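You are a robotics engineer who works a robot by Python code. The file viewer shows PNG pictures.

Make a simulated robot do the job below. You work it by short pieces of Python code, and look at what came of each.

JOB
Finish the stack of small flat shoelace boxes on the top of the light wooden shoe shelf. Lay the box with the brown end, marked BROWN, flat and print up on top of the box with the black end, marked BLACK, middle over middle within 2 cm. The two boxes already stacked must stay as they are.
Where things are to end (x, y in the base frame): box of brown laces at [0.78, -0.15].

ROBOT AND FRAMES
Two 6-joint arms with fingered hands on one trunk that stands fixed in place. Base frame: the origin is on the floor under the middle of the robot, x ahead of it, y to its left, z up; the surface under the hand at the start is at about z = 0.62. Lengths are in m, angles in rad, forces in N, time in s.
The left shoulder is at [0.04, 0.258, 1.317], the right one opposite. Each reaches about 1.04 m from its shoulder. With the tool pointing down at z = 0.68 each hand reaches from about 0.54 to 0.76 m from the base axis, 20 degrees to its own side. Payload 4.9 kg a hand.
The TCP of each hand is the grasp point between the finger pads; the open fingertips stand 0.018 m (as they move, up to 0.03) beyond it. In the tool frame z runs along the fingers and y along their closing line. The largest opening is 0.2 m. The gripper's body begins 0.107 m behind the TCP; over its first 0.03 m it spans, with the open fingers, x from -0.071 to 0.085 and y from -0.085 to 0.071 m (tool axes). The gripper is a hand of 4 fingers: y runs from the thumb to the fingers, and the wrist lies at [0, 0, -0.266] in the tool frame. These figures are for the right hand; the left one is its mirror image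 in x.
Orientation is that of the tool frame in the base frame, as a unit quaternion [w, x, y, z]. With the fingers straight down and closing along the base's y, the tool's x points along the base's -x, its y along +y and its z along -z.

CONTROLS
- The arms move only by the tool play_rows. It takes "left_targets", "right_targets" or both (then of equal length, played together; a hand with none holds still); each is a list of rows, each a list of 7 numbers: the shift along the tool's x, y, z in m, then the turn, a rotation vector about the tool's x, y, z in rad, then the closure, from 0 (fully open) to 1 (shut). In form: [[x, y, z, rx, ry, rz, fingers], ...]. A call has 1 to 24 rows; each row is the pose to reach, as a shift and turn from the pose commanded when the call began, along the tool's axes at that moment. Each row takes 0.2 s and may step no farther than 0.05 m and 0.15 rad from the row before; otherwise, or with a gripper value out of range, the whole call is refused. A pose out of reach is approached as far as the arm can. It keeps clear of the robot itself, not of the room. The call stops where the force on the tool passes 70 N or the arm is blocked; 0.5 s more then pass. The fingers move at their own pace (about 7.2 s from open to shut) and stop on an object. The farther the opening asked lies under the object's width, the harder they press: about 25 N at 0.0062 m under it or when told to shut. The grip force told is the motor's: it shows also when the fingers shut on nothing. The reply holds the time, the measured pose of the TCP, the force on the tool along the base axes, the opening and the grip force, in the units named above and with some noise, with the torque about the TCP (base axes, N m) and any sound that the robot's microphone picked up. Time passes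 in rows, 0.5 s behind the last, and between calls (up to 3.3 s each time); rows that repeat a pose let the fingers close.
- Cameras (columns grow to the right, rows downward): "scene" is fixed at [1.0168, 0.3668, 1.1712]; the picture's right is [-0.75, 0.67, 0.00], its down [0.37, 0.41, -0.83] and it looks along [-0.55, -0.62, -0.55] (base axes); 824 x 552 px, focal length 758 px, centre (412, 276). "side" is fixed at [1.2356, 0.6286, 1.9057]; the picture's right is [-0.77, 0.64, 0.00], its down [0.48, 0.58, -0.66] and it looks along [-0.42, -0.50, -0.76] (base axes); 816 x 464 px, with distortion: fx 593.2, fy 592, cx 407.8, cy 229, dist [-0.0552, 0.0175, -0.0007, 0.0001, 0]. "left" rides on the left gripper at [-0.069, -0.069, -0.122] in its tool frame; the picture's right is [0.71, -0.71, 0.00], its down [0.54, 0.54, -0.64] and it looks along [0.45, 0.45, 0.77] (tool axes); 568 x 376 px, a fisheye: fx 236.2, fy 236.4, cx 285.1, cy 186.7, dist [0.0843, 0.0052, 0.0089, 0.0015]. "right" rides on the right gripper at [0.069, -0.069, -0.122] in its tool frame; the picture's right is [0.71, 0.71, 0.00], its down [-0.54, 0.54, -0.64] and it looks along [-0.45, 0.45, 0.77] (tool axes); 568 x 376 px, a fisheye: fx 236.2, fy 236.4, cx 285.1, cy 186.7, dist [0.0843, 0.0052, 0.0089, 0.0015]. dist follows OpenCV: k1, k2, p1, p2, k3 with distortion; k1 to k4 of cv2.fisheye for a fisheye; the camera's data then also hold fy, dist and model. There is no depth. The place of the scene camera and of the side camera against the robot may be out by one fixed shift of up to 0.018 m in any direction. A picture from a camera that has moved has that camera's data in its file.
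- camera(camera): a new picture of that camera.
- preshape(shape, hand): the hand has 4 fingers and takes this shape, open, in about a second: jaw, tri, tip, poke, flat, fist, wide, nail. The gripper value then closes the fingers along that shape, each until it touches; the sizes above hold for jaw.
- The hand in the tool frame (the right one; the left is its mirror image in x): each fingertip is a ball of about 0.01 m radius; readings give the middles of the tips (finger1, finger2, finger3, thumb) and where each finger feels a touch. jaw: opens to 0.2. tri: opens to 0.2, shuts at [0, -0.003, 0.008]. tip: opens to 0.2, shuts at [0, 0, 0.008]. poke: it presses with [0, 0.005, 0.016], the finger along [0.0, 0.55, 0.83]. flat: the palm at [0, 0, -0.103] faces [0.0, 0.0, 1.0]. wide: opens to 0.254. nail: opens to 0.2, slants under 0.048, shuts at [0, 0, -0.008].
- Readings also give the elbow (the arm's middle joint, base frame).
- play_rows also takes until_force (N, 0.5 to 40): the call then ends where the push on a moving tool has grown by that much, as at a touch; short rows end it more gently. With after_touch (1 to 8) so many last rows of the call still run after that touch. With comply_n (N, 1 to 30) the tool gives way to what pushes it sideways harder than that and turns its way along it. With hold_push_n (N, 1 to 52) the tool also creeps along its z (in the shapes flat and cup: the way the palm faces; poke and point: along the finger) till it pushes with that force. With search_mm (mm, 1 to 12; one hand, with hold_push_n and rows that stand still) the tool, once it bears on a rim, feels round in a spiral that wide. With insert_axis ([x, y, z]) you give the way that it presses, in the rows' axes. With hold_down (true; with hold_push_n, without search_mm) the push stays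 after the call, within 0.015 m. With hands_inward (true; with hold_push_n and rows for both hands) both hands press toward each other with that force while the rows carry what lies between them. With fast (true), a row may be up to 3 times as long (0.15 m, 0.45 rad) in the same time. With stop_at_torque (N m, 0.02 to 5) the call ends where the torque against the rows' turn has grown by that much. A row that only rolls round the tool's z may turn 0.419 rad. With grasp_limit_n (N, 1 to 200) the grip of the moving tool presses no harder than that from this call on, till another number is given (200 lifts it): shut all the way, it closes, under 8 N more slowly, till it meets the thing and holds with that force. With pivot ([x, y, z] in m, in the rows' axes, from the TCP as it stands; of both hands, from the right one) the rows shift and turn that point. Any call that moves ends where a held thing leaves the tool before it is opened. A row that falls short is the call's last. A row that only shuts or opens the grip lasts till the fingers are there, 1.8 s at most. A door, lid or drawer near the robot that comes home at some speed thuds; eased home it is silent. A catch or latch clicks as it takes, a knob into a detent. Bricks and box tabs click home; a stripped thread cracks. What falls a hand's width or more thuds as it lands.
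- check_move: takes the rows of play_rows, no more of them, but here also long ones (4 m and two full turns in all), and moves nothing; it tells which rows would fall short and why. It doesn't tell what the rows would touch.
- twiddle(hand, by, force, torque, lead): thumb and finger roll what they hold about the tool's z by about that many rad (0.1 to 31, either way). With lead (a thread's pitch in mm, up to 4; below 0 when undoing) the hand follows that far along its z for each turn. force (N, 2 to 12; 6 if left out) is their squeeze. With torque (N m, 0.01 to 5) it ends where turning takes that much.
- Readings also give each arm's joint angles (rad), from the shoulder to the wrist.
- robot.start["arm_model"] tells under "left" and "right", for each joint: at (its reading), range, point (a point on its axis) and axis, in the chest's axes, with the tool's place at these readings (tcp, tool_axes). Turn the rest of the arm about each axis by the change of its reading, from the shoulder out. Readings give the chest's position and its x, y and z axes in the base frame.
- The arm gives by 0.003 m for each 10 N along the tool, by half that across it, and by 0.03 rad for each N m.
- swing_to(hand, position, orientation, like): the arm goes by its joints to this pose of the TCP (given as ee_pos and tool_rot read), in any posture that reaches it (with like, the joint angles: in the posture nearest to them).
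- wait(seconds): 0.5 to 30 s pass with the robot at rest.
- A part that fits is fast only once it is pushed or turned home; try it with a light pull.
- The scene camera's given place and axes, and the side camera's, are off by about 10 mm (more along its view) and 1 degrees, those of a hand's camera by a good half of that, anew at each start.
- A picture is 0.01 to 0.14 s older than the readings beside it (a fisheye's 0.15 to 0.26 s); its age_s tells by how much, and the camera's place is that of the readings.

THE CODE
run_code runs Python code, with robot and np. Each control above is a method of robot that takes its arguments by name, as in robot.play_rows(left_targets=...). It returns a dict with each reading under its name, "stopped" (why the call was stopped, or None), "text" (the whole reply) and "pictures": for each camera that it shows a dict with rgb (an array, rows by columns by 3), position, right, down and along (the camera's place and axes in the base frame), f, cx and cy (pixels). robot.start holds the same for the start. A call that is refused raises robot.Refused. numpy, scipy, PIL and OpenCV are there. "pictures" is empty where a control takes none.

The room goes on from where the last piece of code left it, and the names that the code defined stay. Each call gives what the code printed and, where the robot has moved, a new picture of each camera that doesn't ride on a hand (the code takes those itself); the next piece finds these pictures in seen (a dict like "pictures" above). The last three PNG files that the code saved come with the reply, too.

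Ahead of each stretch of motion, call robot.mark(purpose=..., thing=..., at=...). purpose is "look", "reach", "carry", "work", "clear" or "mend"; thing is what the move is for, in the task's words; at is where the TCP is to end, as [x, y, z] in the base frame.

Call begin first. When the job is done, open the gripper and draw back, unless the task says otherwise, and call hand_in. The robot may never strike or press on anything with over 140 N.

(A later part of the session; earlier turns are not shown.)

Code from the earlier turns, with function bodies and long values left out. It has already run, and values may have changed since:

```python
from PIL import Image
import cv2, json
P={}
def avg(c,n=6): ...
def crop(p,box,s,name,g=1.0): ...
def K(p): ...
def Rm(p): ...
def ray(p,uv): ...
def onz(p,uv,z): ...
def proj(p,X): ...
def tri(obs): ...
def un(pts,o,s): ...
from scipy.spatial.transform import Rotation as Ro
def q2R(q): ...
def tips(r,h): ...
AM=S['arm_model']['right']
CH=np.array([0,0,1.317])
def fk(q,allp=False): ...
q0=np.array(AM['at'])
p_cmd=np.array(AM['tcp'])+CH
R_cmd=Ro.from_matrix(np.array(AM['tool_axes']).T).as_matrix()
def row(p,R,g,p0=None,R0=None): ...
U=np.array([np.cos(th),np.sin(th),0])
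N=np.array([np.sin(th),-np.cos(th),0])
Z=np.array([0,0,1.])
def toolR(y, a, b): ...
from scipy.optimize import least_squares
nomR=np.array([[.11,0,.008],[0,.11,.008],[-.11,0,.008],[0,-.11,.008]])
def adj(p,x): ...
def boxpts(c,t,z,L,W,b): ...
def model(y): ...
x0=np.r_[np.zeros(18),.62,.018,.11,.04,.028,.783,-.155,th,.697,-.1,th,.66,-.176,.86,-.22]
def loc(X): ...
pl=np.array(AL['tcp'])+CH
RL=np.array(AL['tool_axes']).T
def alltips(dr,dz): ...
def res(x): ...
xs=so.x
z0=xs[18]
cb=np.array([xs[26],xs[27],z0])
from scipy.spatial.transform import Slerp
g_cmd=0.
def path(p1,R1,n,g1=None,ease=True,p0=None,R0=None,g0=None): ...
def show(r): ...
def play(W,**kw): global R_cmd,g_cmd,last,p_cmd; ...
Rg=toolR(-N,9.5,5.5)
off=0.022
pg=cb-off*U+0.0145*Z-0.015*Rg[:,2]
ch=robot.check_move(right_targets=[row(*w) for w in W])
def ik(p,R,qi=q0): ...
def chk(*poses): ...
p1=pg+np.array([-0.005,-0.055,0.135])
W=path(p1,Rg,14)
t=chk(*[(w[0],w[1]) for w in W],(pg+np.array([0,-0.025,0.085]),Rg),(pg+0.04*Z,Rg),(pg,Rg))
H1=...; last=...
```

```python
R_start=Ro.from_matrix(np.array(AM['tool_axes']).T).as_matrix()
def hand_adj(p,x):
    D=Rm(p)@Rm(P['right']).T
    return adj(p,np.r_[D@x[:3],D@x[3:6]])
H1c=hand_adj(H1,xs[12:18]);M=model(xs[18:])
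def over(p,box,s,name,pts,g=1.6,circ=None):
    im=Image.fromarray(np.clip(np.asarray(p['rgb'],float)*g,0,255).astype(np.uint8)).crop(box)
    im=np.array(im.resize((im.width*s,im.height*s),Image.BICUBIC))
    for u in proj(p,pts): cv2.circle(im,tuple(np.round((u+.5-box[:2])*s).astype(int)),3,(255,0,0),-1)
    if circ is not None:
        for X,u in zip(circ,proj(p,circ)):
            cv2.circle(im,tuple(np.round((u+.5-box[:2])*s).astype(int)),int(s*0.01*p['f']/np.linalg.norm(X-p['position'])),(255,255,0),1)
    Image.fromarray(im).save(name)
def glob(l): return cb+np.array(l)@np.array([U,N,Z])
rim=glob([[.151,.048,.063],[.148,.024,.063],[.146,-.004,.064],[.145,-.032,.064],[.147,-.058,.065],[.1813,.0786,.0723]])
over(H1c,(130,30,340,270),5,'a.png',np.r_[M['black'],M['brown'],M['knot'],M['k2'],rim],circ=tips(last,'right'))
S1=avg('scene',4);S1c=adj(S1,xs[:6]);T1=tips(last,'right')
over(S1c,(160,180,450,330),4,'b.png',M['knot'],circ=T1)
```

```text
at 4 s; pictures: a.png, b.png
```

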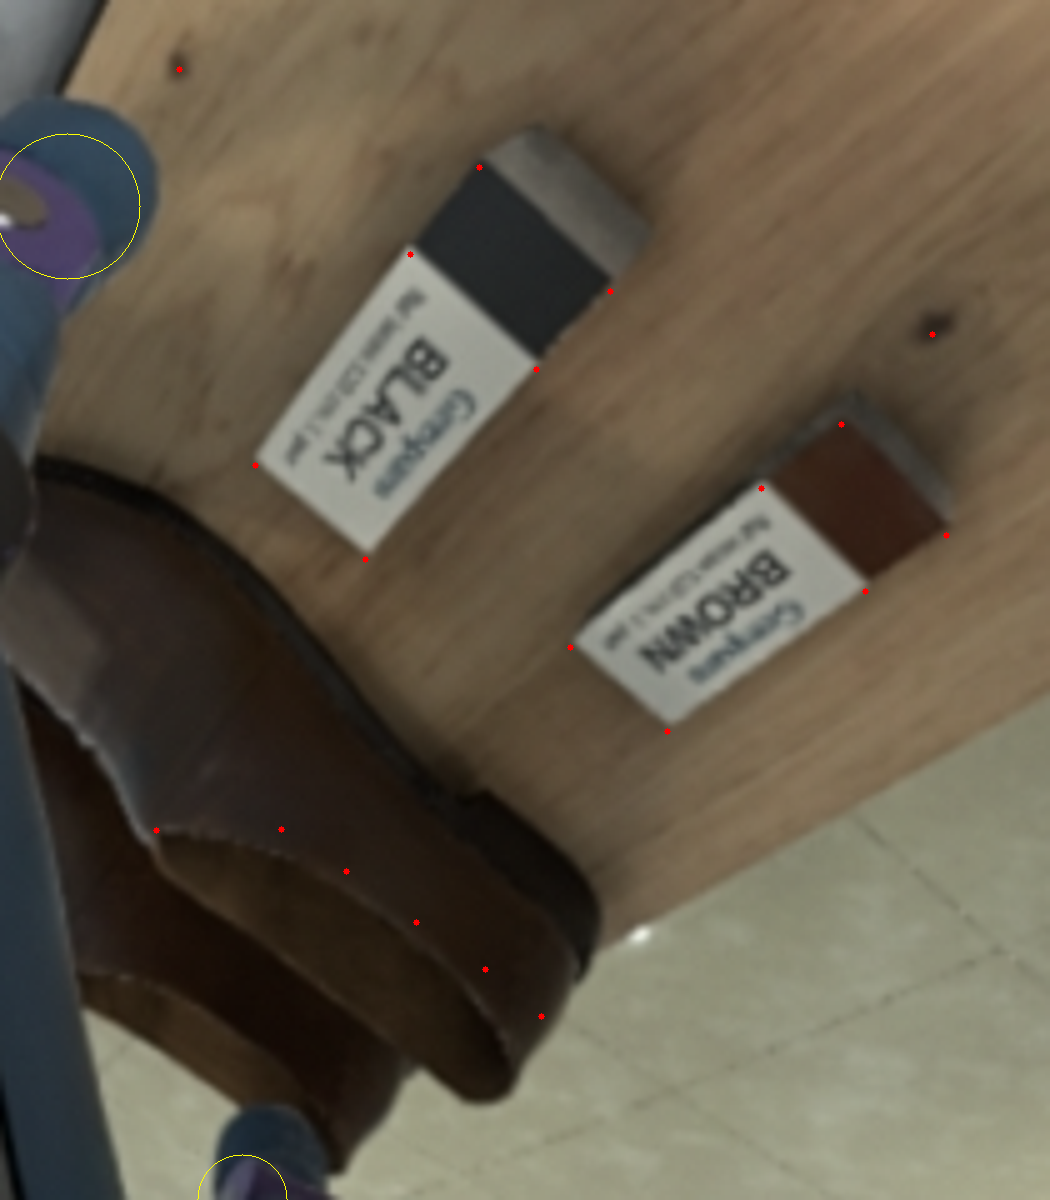

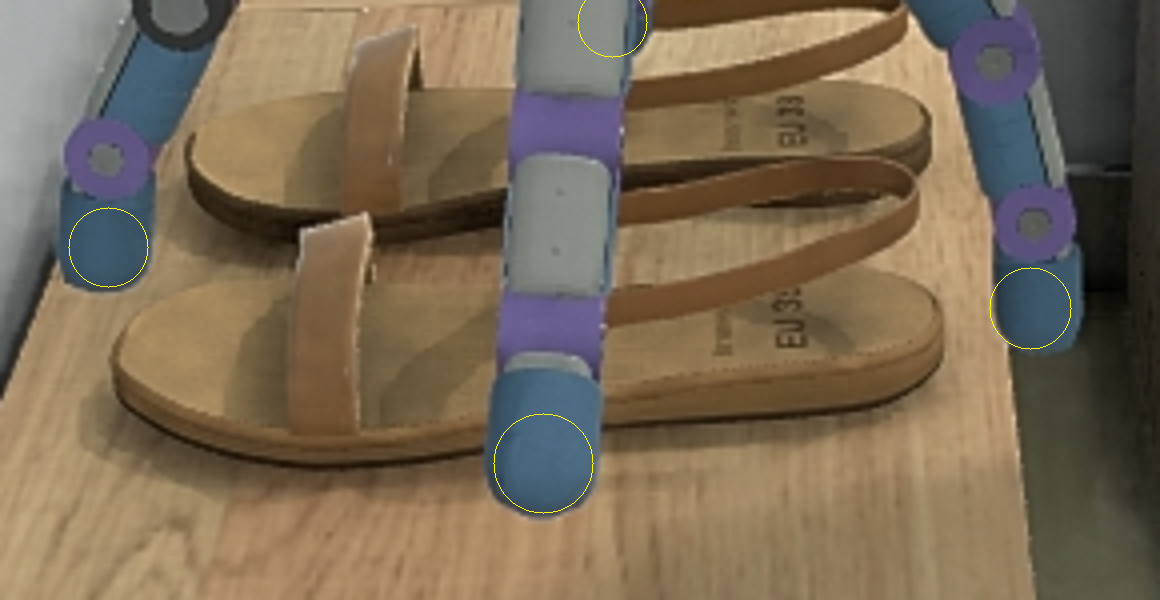

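```python
views=[(H1,'right',{'black':un([(480,163),(612,281),(411,245),(538,362),(256,457),(368,554)],(130,30),5),
  'brown':un([(846,416),(949,526),(764,481),(869,584),(572,641),(671,725)],(130,30),5),'knot':un([(936,325)],(130,30),5),'k2':un([(178,65)],(130,30),5)})]
extra=[(S1,0,T1[[3,2,1]],un([(107,243),(543,460),(1037,305)],(160,180),4))]
def res2(x):
    r=list(res(x));M=model(x[18:])
    for p,c,o in views:
        q=hand_adj(p,x[12:18])
        for n in o: r+=list(np.nan_to_num((proj(q,M[n])-o[n])/.5).ravel())
    for p,i,X,uv in extra: r+=list(((proj(adj(p,x[6*i:6*i+6]),X)-uv)/1.2).ravel())
    return np.array(r)
so=least_squares(res2,xs,x_scale=0.01);xs=so.x;sd=np.sqrt(np.diag(np.linalg.inv(so.jac.T@so.jac)))
print(so.cost,len(so.fun));print(xs[18:]);print(sd[18:]);print(np.degrees(xs[[25,28]]))
assert so.cost<80
z0=xs[18];cb=np.array([xs[26],xs[27],z0]);ck=np.array([xs[23],xs[24],z0])
pg=cb-off*U+0.0145*Z-0.015*Rg[:,2]
p2=pg+0.035*Z;pc=pg+np.array([0,-0.004,0.075])
W=[]
for i in range(1,25):
    t=i/24;s=(1-np.cos(np.pi*t))/2
    W.append(((1-s)**2*p_cmd+2*s*(1-s)*pc+s*s*p2,Rg,min(0.7,0.7*(i+1)/24)))
t=chk(*[(w[0],w[1]) for w in W]);print(t)
if 'every row is in reach' in t:
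    r=play(W)
    H2=avg('right',4);M=model(xs[18:]);over(hand_adj(H2,xs[12:18]),(100,0,460,280),4,'a.png',np.r_[M['black'],M['brown'],M['knot']],circ=tips(last,'right'))
```

```text
64741.51851154187 176
[ 0.6301  0.0203  0.0914  0.0365  0.0241  0.717  -0.0505  1.0537  0.619  -0.0254  1.0381  0.5952 -0.0938  0.7951 -0.0876 -0.0225 -0.0675]
[0.0008 0.0002 0.0003 0.0002 0.0002 0.0004 0.0004 0.0029 0.0004 0.0004 0.0031 0.0005 0.0005 0.0005 0.0006 0.0003 0.0007]
[60.3749 59.4761]
Traceback (most recent call last):
  File "code12", line 14, in <module>
    assert so.cost<80
           ^^^^^^^^^^
AssertionError
at 4 s; pictures: none, as the robot has not moved
```

```python
p_start=np.array(AM['tcp'])+CH
def alltips(dr,dz):
    n=nomR*[(.11+dr)/.11,(.11+dr)/.11,1]+[0,0,dz]
    return np.r_[p_start+n@R_start.T,pl+(n*[-1,1,1])@RL.T]
so=least_squares(res2,np.r_[x0,0,0],x_scale=0.01);xs=so.x;sd=np.sqrt(np.diag(np.linalg.inv(so.jac.T@so.jac)))
print(so.cost,len(so.fun));print(xs[18:]);print(sd[18:]);print(np.degrees(xs[[25,28]]))
assert so.cost<80
z0=xs[18];cb=np.array([xs[26],xs[27],z0]);ck=np.array([xs[23],xs[24],z0])
pg=cb-off*U+0.0145*Z-0.015*Rg[:,2]
p2=pg+0.035*Z;pc=pg+np.array([0,-0.004,0.075])
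W=[]
for i in range(1,25):
    t=i/24;s=(1-np.cos(np.pi*t))/2
    W.append(((1-s)**2*p_cmd+2*s*(1-s)*pc+s*s*p2,Rg,min(0.7,0.7*(i+1)/24)))
t=chk(*[(w[0],w[1]) for w in W]);print(t)
if 'every row is in reach' in t:
    r=play(W)
    H2=avg('right',4);M=model(xs[18:]);over(hand_adj(H2,xs[12:18]),(100,0,460,280),4,'a.png',np.r_[M['black'],M['brown'],M['knot']],circ=tips(last,'right'))
```

```text
31.04972448565339 176
[ 0.6175  0.0179  0.1093  0.0395  0.0279  0.7798 -0.1489  0.9119  0.6943 -0.0943  0.9107  0.6592 -0.1705  0.8628 -0.2129  0.001   0.0011]
[0.0008 0.0002 0.0003 0.0002 0.0003 0.0004 0.0004 0.0028 0.0004 0.0004 0.0029 0.0005 0.0005 0.0006 0.0007 0.0004 0.0008]
[52.247  52.1813]
every row is in reach
stopped None
t 10.1
right_ee_pos [0.6787, -0.1134, 0.6821]
right_tool_rot [0.094, -0.439, 0.894, -0.006]
right_force [0.4, 0.2, -0.3]
right_torque [0.0, 0.01, 0.01]
right_finger_gap 0.0565
right_gripper_force 0.0
right_shape tip
right_fingertips [[0.143, -0.0006, -0.0094], [0.0004, 0.0322, 0.0057], [-0.1422, -0.0009, -0.0102], [0.0002, -0.034, 0.007]]
right_joint angles [0.492, -0.204, 0.0, 0.979, 0.326, -1.546, -1.927]
right_elbow [0.244, -0.1812, 1.012]
right joints allow a turn about the tool's z of [4.887, -1.047]
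pos err [ 0.0006 -0.0006  0.0004] rot err [ 0.0009  0.0027 -0.0042]
tips local [[-0.1672  0.0008  0.0507]
 [-0.0239 -0.0321  0.056 ]
 [ 0.114  -0.0022  0.0979]
 [-0.0238  0.0339  0.0609]]
at 10 s; pictures: scene, side, a.png
```

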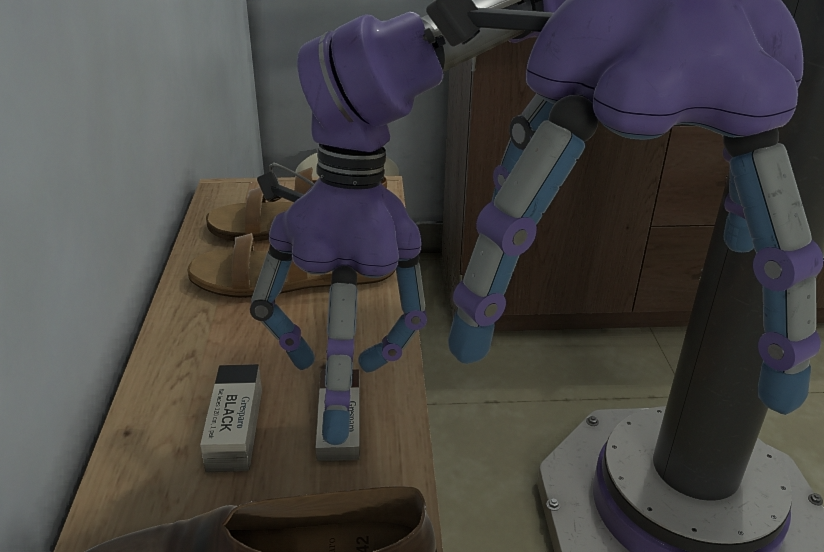

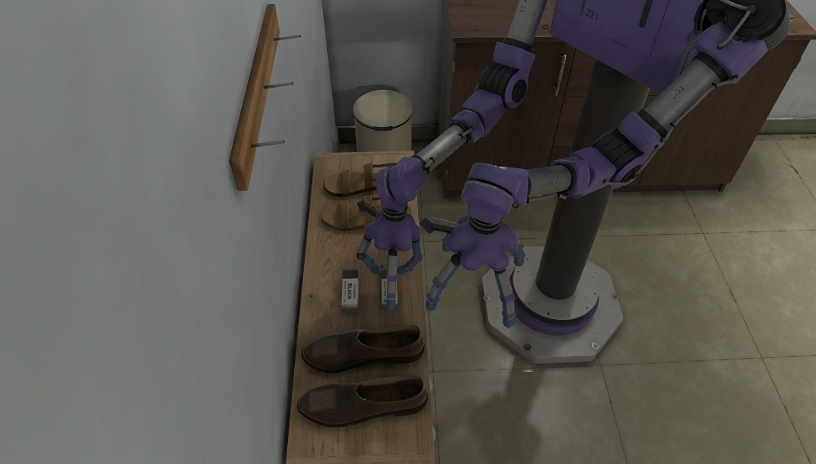

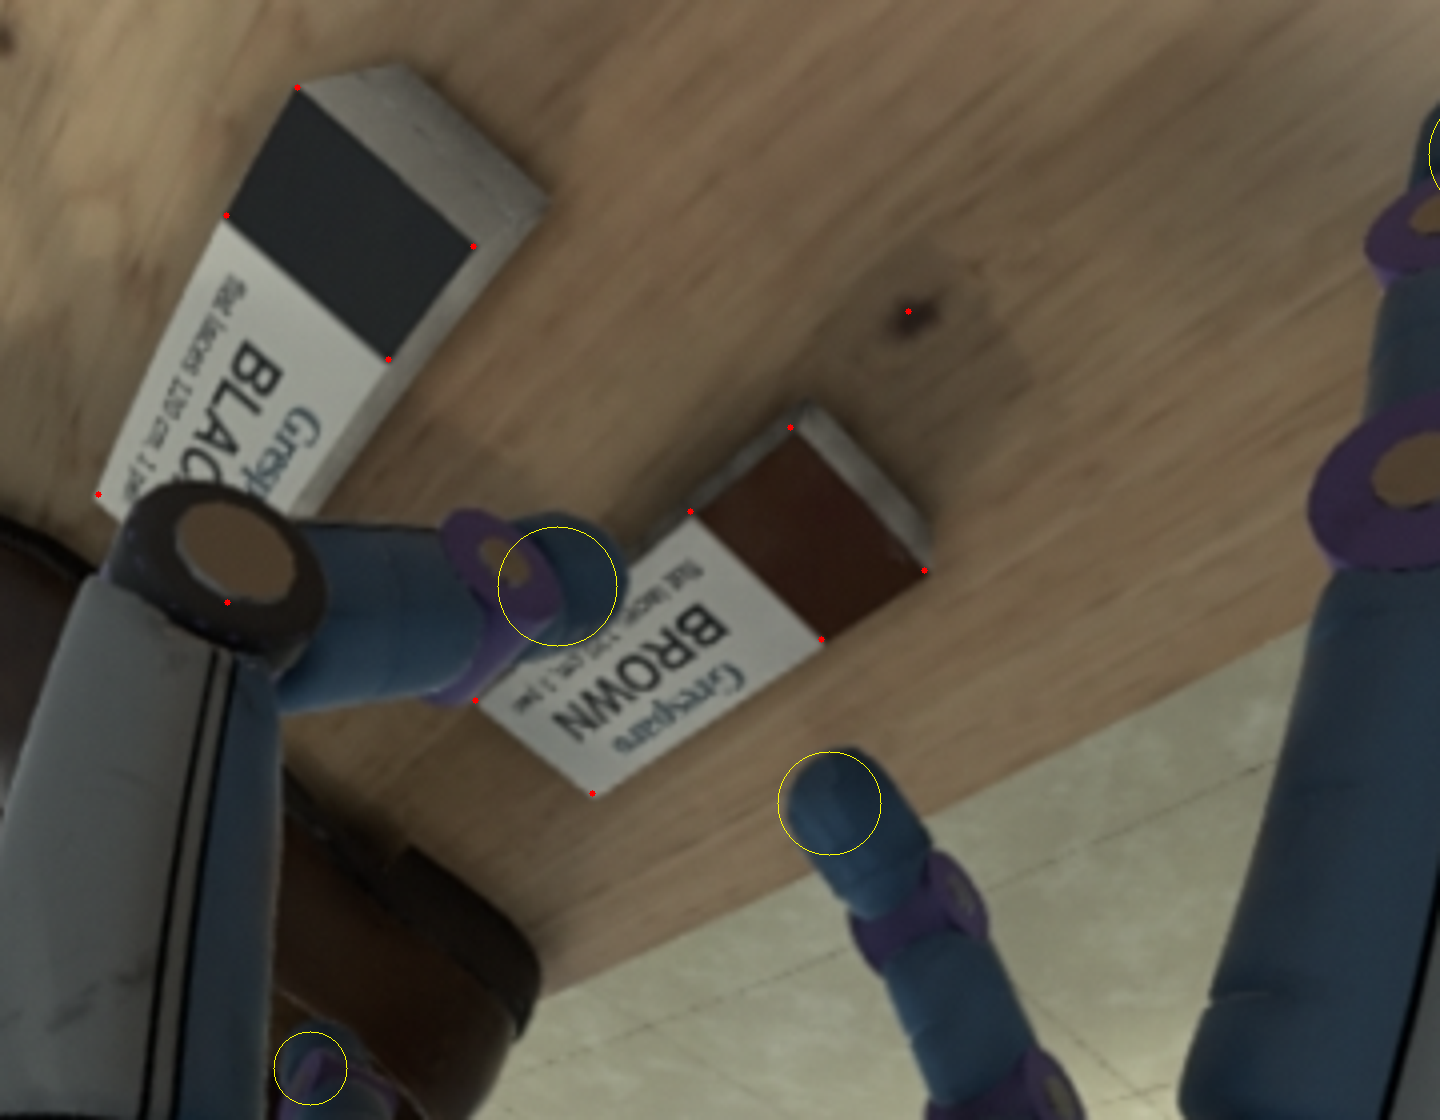

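```python
nan=(np.nan,np.nan)
views.append((H2,'right',{'black':un([(299,88),(477,249),(227,217),(390,362),(96,498),nan],(100,0),4),
 'brown':un([(794,429),(929,574),(693,513),(825,644),(475,704),(595,799)],(100,0),4),'knot':un([(911,316)],(100,0),4)}))
so=least_squares(res2,xs,x_scale=0.01);xs=so.x;print(so.cost,xs[18:],np.degrees(xs[[25,28]]));assert so.cost<100
z0=xs[18];cb=np.array([xs[26],xs[27],z0]);ck=np.array([xs[23],xs[24],z0])
off=0.028;mid=np.array([0.0003,-0.0005,0.0064])
Rg=toolR(-N,7.0,5.5);pg=cb-off*U+0.0128*Z-Rg@mid
for a,b in [(7,5.5),(10,6.5),(11,7),(12,7),(14,6),(16,5.5)]:
    R=toolR(-N,a,b);p=ck-off*U+(0.036+0.013)*Z-R@mid
    print(a,b,np.linalg.norm(p-0.2657*R[:,2]-np.array([0.04,-0.2581,1.317])),ik(p,R),chk((p,R))[:110])
pa=pg+0.004*Z
W=path(pg+0.024*Z,Rg,5,ease=False)+path(pa,Rg,5,ease=False,p0=pg+0.024*Z,R0=Rg)+path(pg,Rg,3,ease=False,p0=pa,R0=Rg)
W=[(p,R,0.665) for p,R,g in W]
t=chk(*[(w[0],w[1]) for w in W]);print(t)
if 'every row is in reach' in t:
    robot.mark(purpose='reach',thing='box of brown laces',at=[float(v) for v in pg])
    r=play(W,until_force=3)
    H3=avg('right',4);M=model(xs[18:]);over(hand_adj(H3,xs[12:18]),(100,0,460,280),4,'a.png',np.r_[M['black'],M['brown'],M['knot']],circ=tips(last,'right'))
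    S3=avg('scene',4);over(adj(S3,xs[:6]),(180,300,440,510),5,'b.png',np.r_[M['black'],M['brown']],circ=tips(last,'right'))
```

```text
39.717294802368016 [ 0.6178  0.0178  0.1093  0.0395  0.0279  0.7795 -0.1485  0.9127  0.694  -0.0941  0.9128  0.6592 -0.1701  0.8624 -0.2123  0.0008  0.0014] [52.2961 52.2995]
7 5.5 0.784745950906052 (array([ 0.9692, -0.0997, -0.    ,  0.1697,  0.2732, -1.139 , -2.0801]), np.float64(0.008980782844229955)) right hand would fall short: row 1 (row 1: the arm is stretched; short by 0.014 m and 0.0 rad; no clear postur
10 6.5 0.7747471041071732 (array([ 0.962 , -0.0904,  0.    ,  0.1697,  0.2981, -1.0914, -2.1277]), np.float64(0.0007747467426480411)) every row is in reach
11 7 0.771154135797134 (array([ 0.8721, -0.0888,  0.    ,  0.3357,  0.3251, -1.1644, -2.115 ]), np.float64(2.1364122754561792e-11)) every row is in reach
12 7 0.7689289992493732 (array([ 0.8388, -0.0847,  0.    ,  0.3947,  0.3483, -1.1822, -2.1231]), np.float64(3.645156764415699e-08)) every row is in reach
14 6 0.7672976549476752 (array([ 0.8179, -0.0713,  0.    ,  0.4296,  0.407 , -1.1895, -2.155 ]), np.float64(1.1490550038388904e-08)) every row is in reach
16 5.5 0.7647072234030048 (array([ 0.7887, -0.0601, -0.    ,  0.477 ,  0.4566, -1.1955, -2.1818]), np.float64(2.6486471945160187e-09)) every row is in reach
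every row is in reach
stopped stopped in row 11 (right hand): the force on the tool changed by as much as was asked; the commanded pose now lies on the row's line, as far along as the tool got
t 12.8
right_ee_pos [0.6741, -0.1166, 0.643]
right_tool_rot [0.073, -0.44, 0.895, -0.014]
right_force [-0.1, 0.0, 0.4]
right_torque [0.04, 0.03, -0.02]
right_finger_gap 0.0668
right_gripper_force 0.0
right_shape tip
right_fingertips [[0.1456, -0.0001, -0.0126], [0.0, 0.0424, 0.0084], [-0.1461, 0.0009, -0.0125], [0.0003, -0.0431, 0.0083]]
right_touch [None, [0.0059, 0.0421, 0.0189], None, None]
right_joint angles [0.55, -0.195, 0.0, 0.796, 0.26, -1.429, -1.943]
right_elbow [0.2578, -0.1832, 1.0218]
right joints allow a turn about the tool's z of [4.887, -1.047]
stopped in row 11 (right hand) the force on the tool changed by as much as was asked; the commanded pose now lies on the row's line, as far along as the tool got
pos err [-0.0015 -0.0007  0.0061] rot err [ 0.0021  0.0067 -0.001 ]
tips local [[-0.176  -0.0015  0.0204]
 [-0.0289 -0.0434  0.0131]
 [ 0.1136 -0.0054  0.0547]
 [-0.0293  0.0418  0.0208]]
at 13 s; pictures: scene, side, a.png, b.png
```

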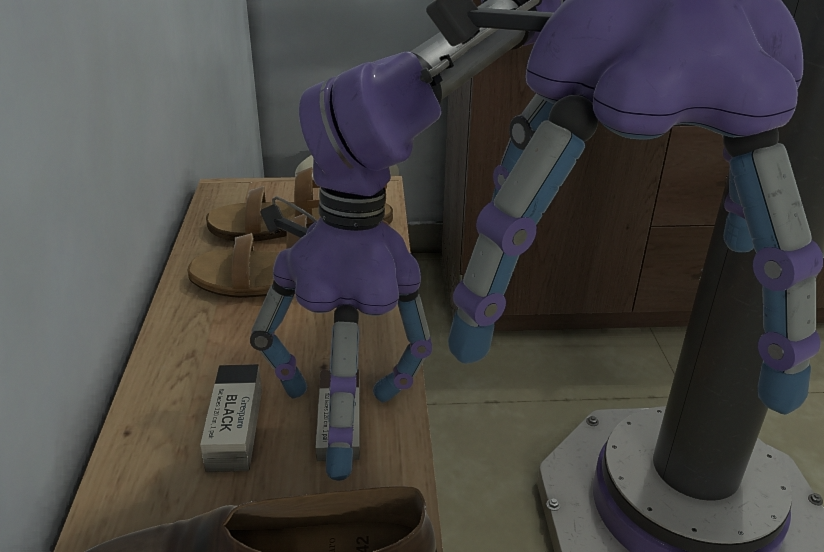

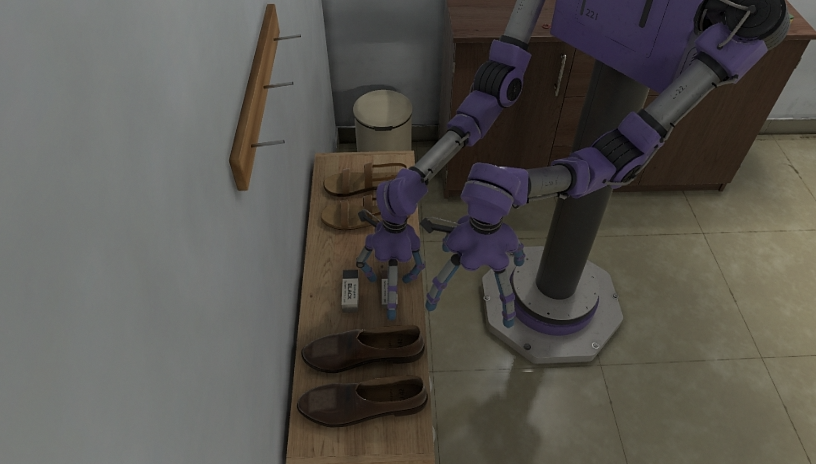

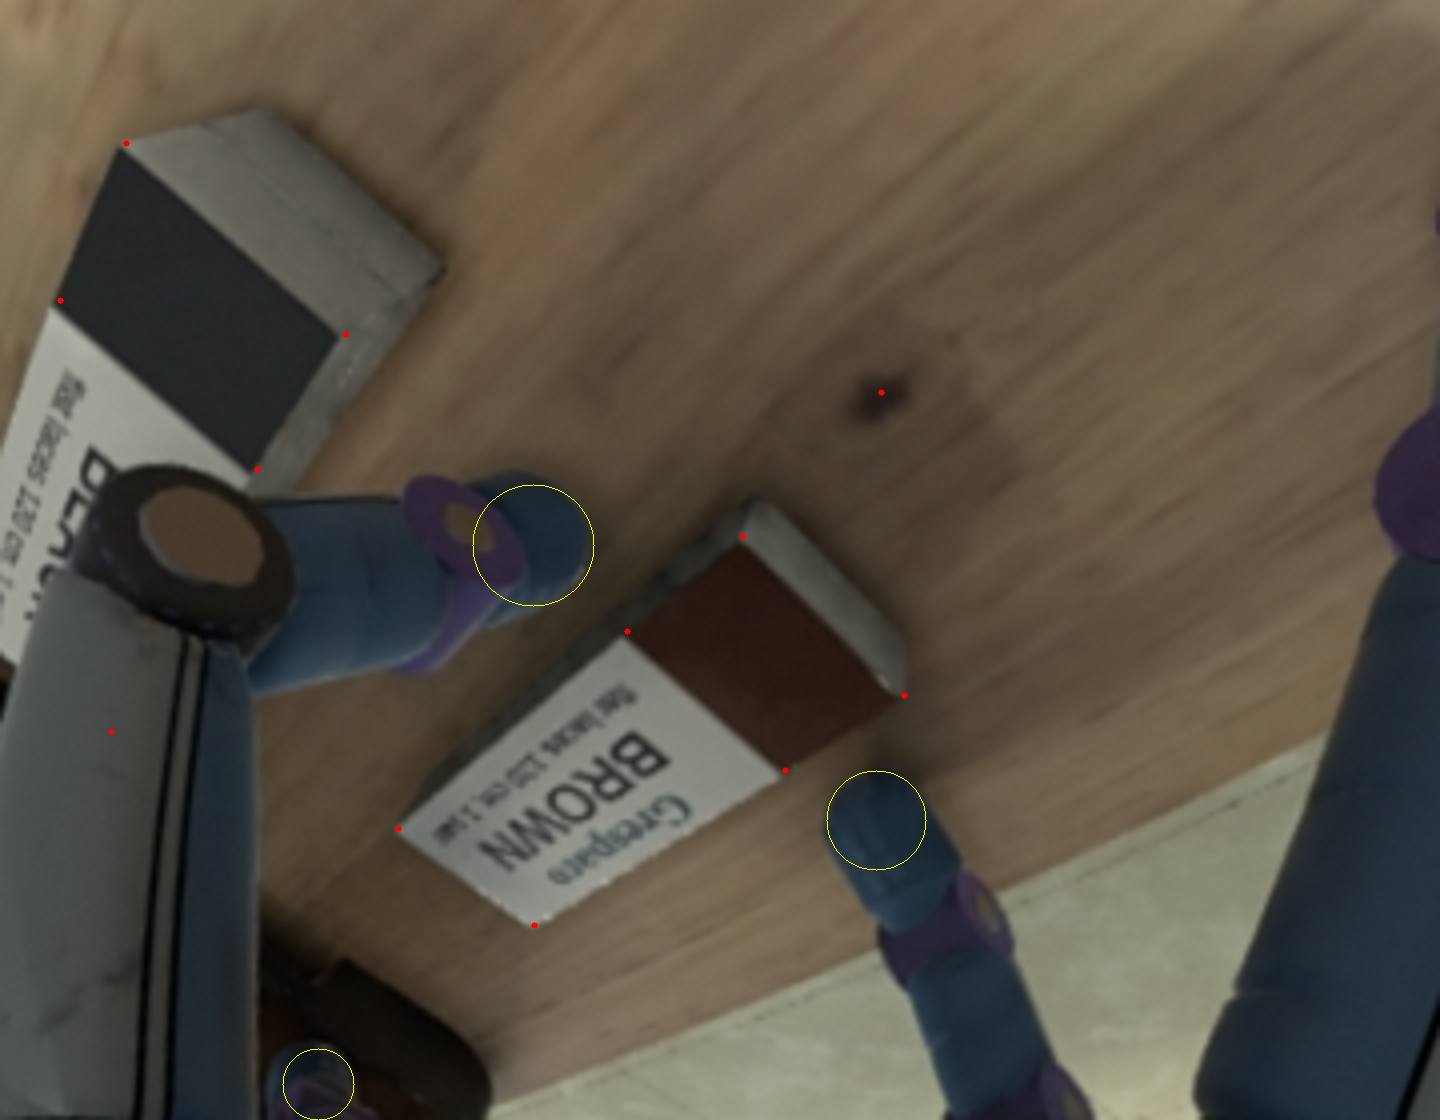

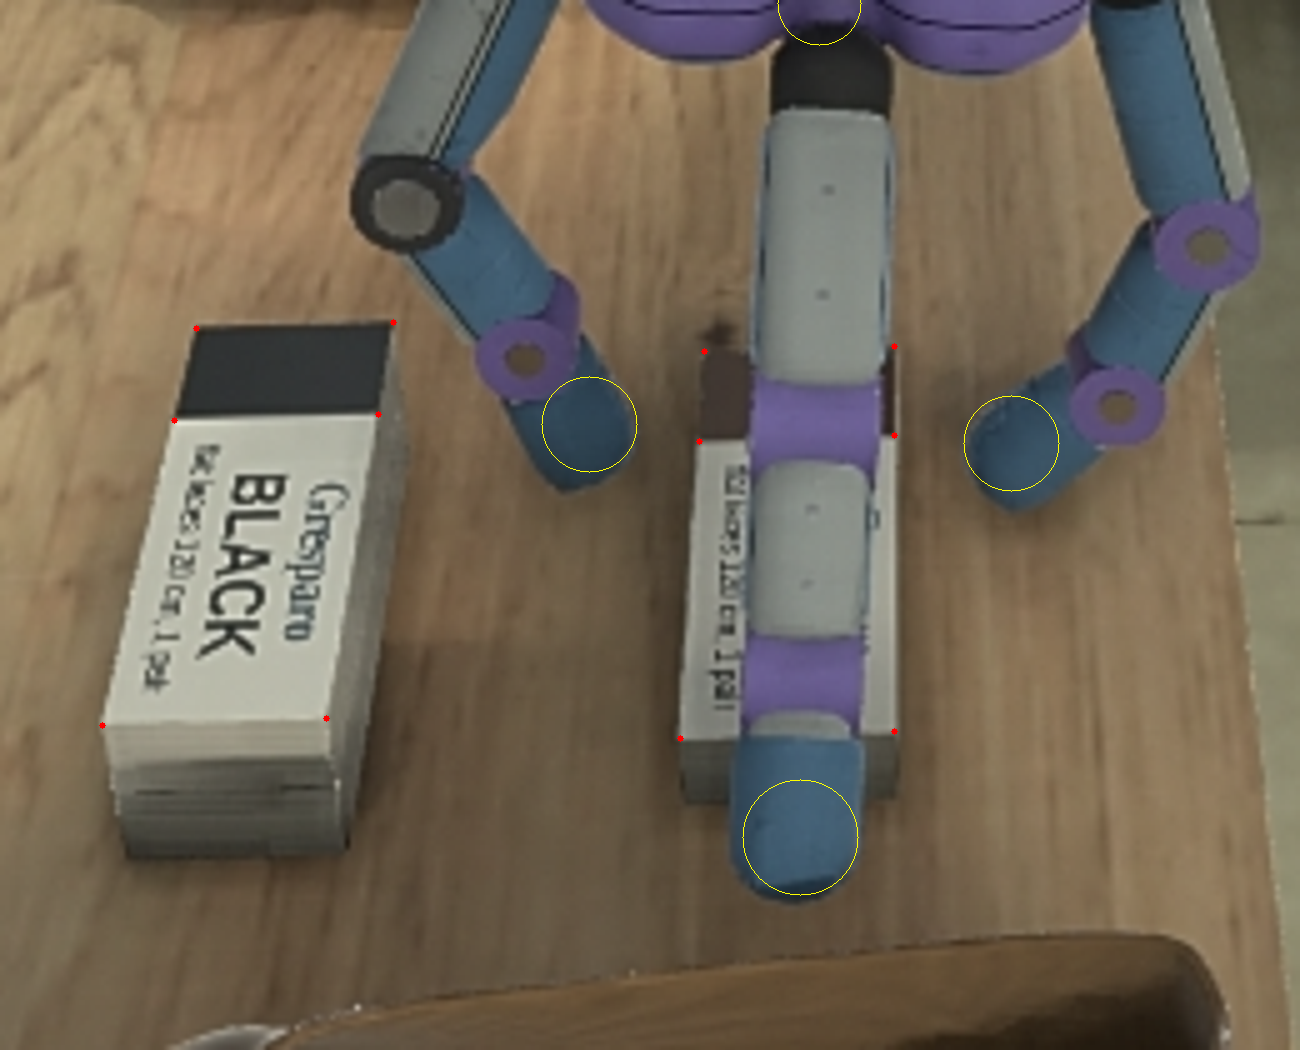

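```python
def sync():
    global p_cmd,R_cmd
    rs_=[robot.camera(camera='right') for i in range(4)]
    rs_=[r for r in rs_ if 'right_ee_pos' in r] or [last]
    p_cmd=np.mean([r['right_ee_pos'] for r in rs_],0);R_cmd=q2R(np.mean([r['right_tool_rot'] for r in rs_],0))
sync();print(p_cmd)
h2=(p_cmd+R_cmd@np.array([0,0.0428,0.0084]))[2]
Rg=toolR(-N,7.5,2.0);mid=np.array([0,0,0.0083])
pg=cb-off*U-Rg@mid;pg[2]=h2+0.0002-(Rg@np.array([0,0.036,0.0084]))[2]
print(pg,loc(pg+np.array([[.1456,0,-.0125],[0,.03,.0083],[0,-.03,.0083]])@Rg.T))
W=path(pg,Rg,3,g1=0.74,ease=False);W+=[(pg,Rg,1.0)]*2
r=play(W,grasp_limit_n=10)
H4=avg('right',4);over(hand_adj(H4,xs[12:18]),(100,0,460,280),4,'a.png',np.r_[M['black'],M['brown'],M['knot']],circ=tips(last,'right'))
S4=avg('scene',4);over(adj(S4,xs[:6]),(180,300,440,510),5,'b.png',np.r_[M['black'],M['brown']],circ=tips(last,'right'))
```

```text
[ 0.6741 -0.1166  0.643 ]
[ 0.6759 -0.1169  0.6407] [[-0.1751 -0.0001  0.0162]
 [-0.028  -0.03    0.0135]
 [-0.028   0.03    0.0156]]
stopped None
t 15.5
right_ee_pos [0.6784, -0.1179, 0.6408]
right_tool_rot [0.067, -0.44, 0.896, 0.007]
right_force [-0.2, -1.4, 2.0]
right_mean force [-0.25, -0.2, 1.13]
right_torque [-0.24, 0.21, -0.02]
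right_finger_gap 0.0402
right_gripper_force 10.4
right_shape tip
right_fingertips [[0.1305, -0.001, -0.0024], [0.0002, 0.0265, 0.0074], [-0.1265, 0.0, 0.0014], [-0.0009, -0.028, 0.0072]]
right_touch [[0.1319, 0.0002, 0.0057], [-0.0001, 0.0192, 0.0066], None, [-0.0006, -0.0207, 0.0077]]
right_joint angles [0.595, -0.178, 0.0, 0.726, 0.318, -1.433, -1.953]
right_elbow [0.2737, -0.1923, 1.0323]
right joints allow a turn about the tool's z of [4.887, -1.047]
pos err [ 0.0025 -0.001   0.0001] rot err [-0.0104 -0.0065  0.0005]
tips local [[-0.1581  0.004   0.0089]
 [-0.0276 -0.0239  0.0144]
 [ 0.0973  0.0015  0.0375]
 [-0.0265  0.0306  0.0172]]
at 15 s; pictures: scene, side, a.png, b.png
```

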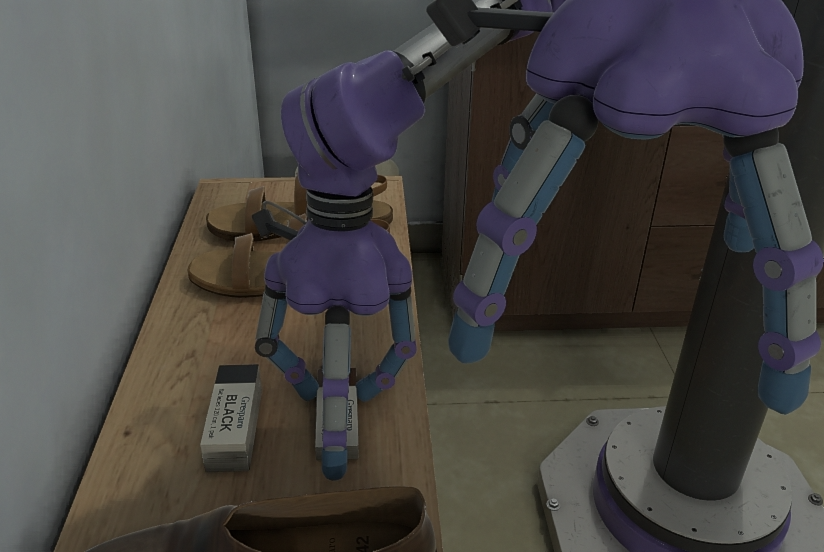

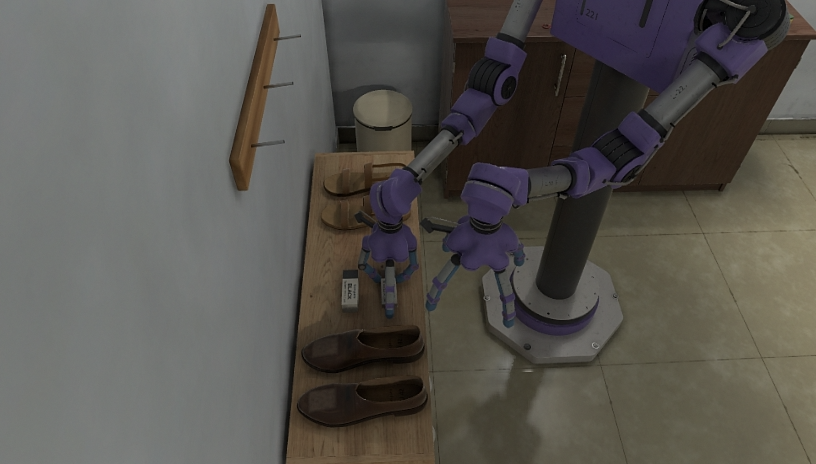

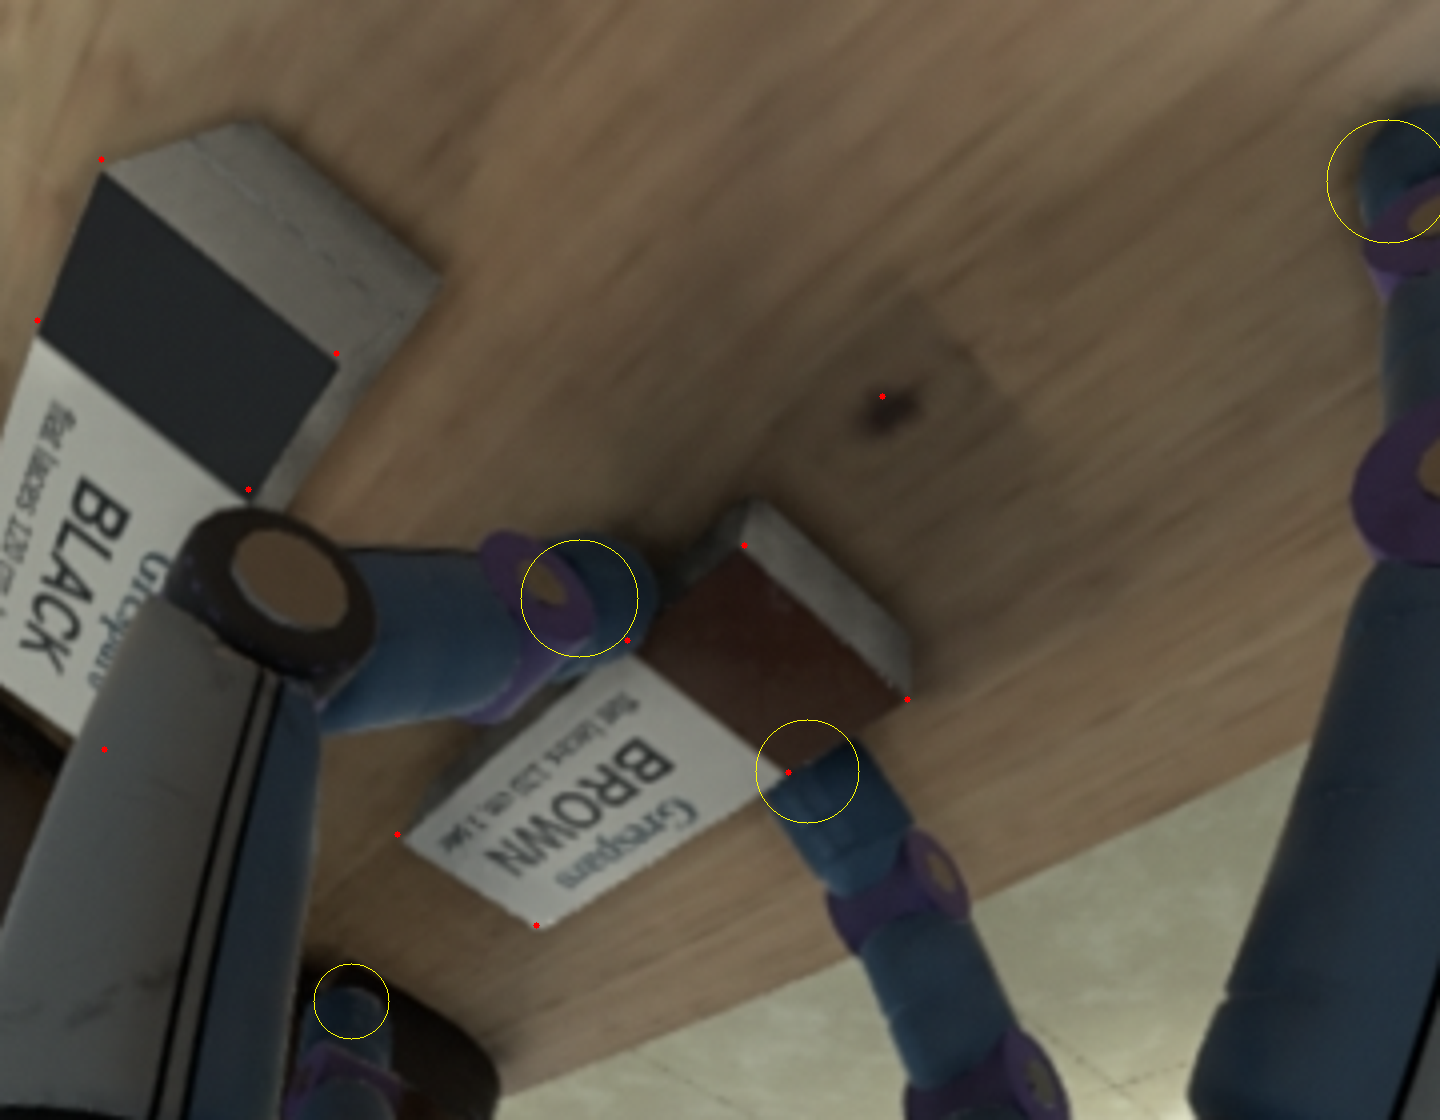

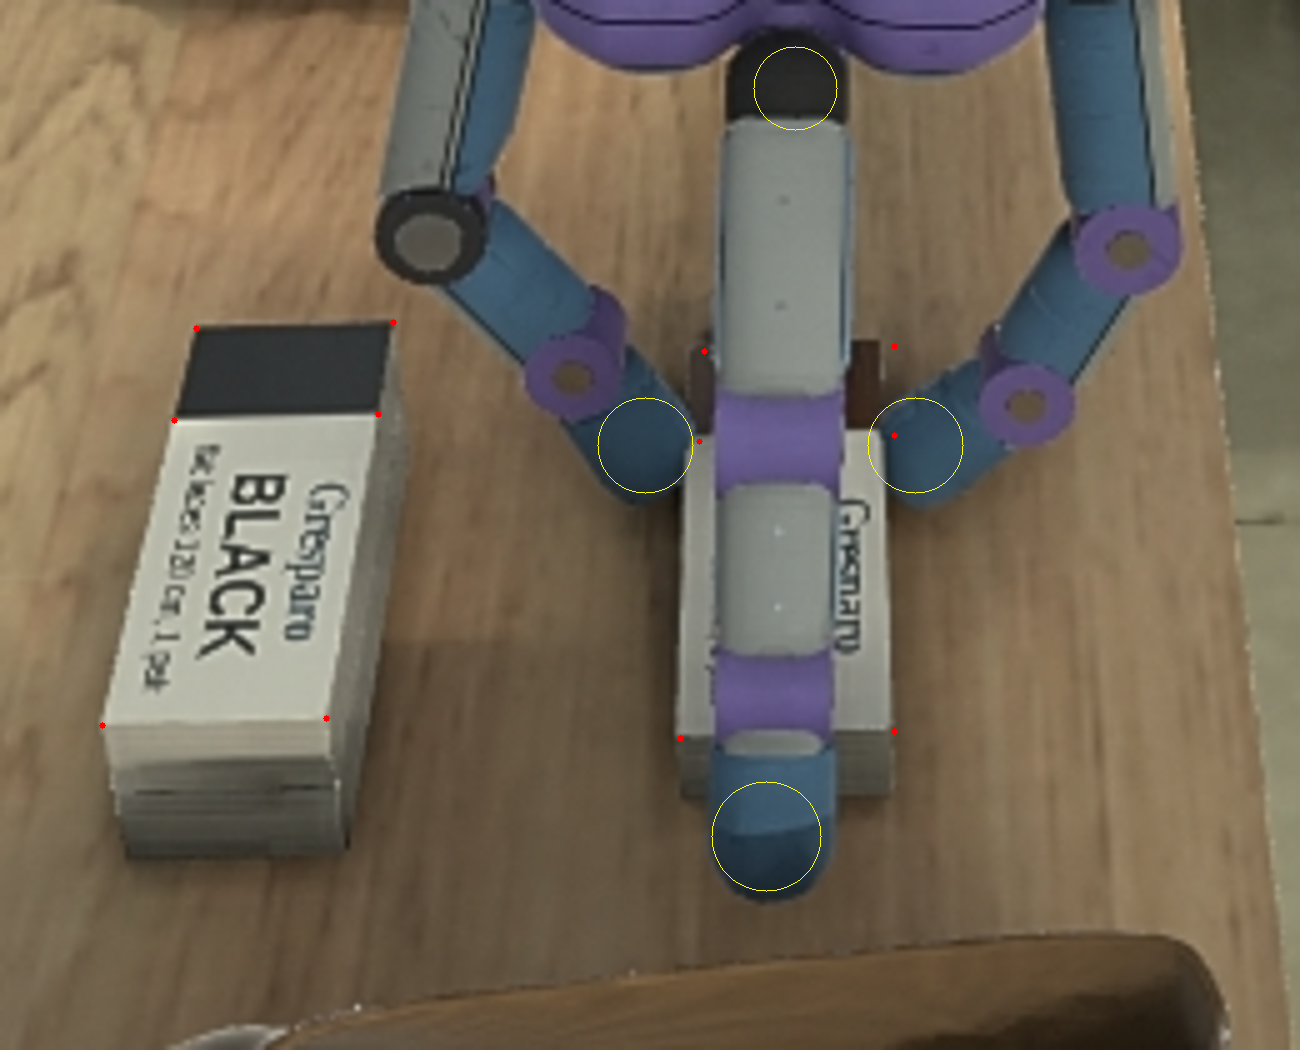

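```python
pm=np.array(last['right_ee_pos']);Rmeas=q2R(last['right_tool_rot']);p_grasp,R_grasp=pm.copy(),Rmeas.copy()
p_cmd=(p_cmd+pm)/2+np.array([0.0005,-0.0002,0]);R_cmd=Slerp([0,1],Ro.from_matrix([R_cmd,Rmeas]))(0.6).as_matrix()
Rp=toolR(-N,9.5,8.5);pp=ck-off*U+(0.036+0.016)*Z-Rp@mid
robot.mark(purpose='carry',thing='box of brown laces',at=[float(v) for v in pp])
p3=p_cmd+0.062*Z+0.03*N+0.002*U;pc=p_cmd+0.052*Z;R3=toolR(-N,8.5,4)
sl=Slerp([0,1],Ro.from_matrix([R_cmd,R3]));W=[]
for i in range(1,9):
    s=(1-np.cos(np.pi*i/8))/2
    W.append(((1-s)**2*p_cmd+2*s*(1-s)*pc+s*s*p3,sl(s*s).as_matrix(),1.0))
t=chk(*[(w[0],w[1]) for w in W]);print(t)
if 'every row is in reach' in t:
    r=play(W)
    held=(M['brown']-p_grasp)@R_grasp
    def heldpts(): return np.array(last['right_ee_pos'])+held@q2R(last['right_tool_rot']).T
    H5=avg('right',4);over(hand_adj(H5,xs[12:18]),(100,0,460,280),4,'a.png',np.r_[M['black'],heldpts(),M['knot']],circ=tips(last,'right'))
    S5=avg('scene',4);over(adj(S5,xs[:6]),(170,270,430,480),5,'b.png',np.r_[M['black'],heldpts()],circ=tips(last,'right'))
```

```text
every row is in reach
stopped None
t 17.5
right_ee_pos [0.7022, -0.1334, 0.703]
right_tool_rot [0.082, -0.44, 0.894, 0.003]
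right_force [0.5, -0.3, -0.3]
right_torque [0.0, -0.03, 0.0]
right_finger_gap 0.0391
right_gripper_force 9.7
right_shape tip
right_fingertips [[0.117, -0.0001, 0.0051], [0.0002, 0.0265, 0.0074], [-0.1158, 0.0001, 0.0053], [-0.0009, -0.028, 0.0072]]
right_touch [None, [-0.0004, 0.0187, 0.0063], None, [0.0002, -0.0209, 0.0074]]
right_joint angles [0.592, -0.162, 0.0, 0.892, 0.405, -1.599, -1.918]
right_elbow [0.2752, -0.1975, 1.03]
right joints allow a turn about the tool's z of [4.887, -1.047]
pos err [-0.0004  0.0011  0.0003] rot err [0.0036 0.001  0.0005]
tips local [[-0.1409  0.0322  0.0627]
 [-0.025   0.0046  0.0761]
 [ 0.0893  0.0296  0.0972]
 [-0.024   0.059   0.0801]]
at 18 s; pictures: scene, side, a.png, b.png
```

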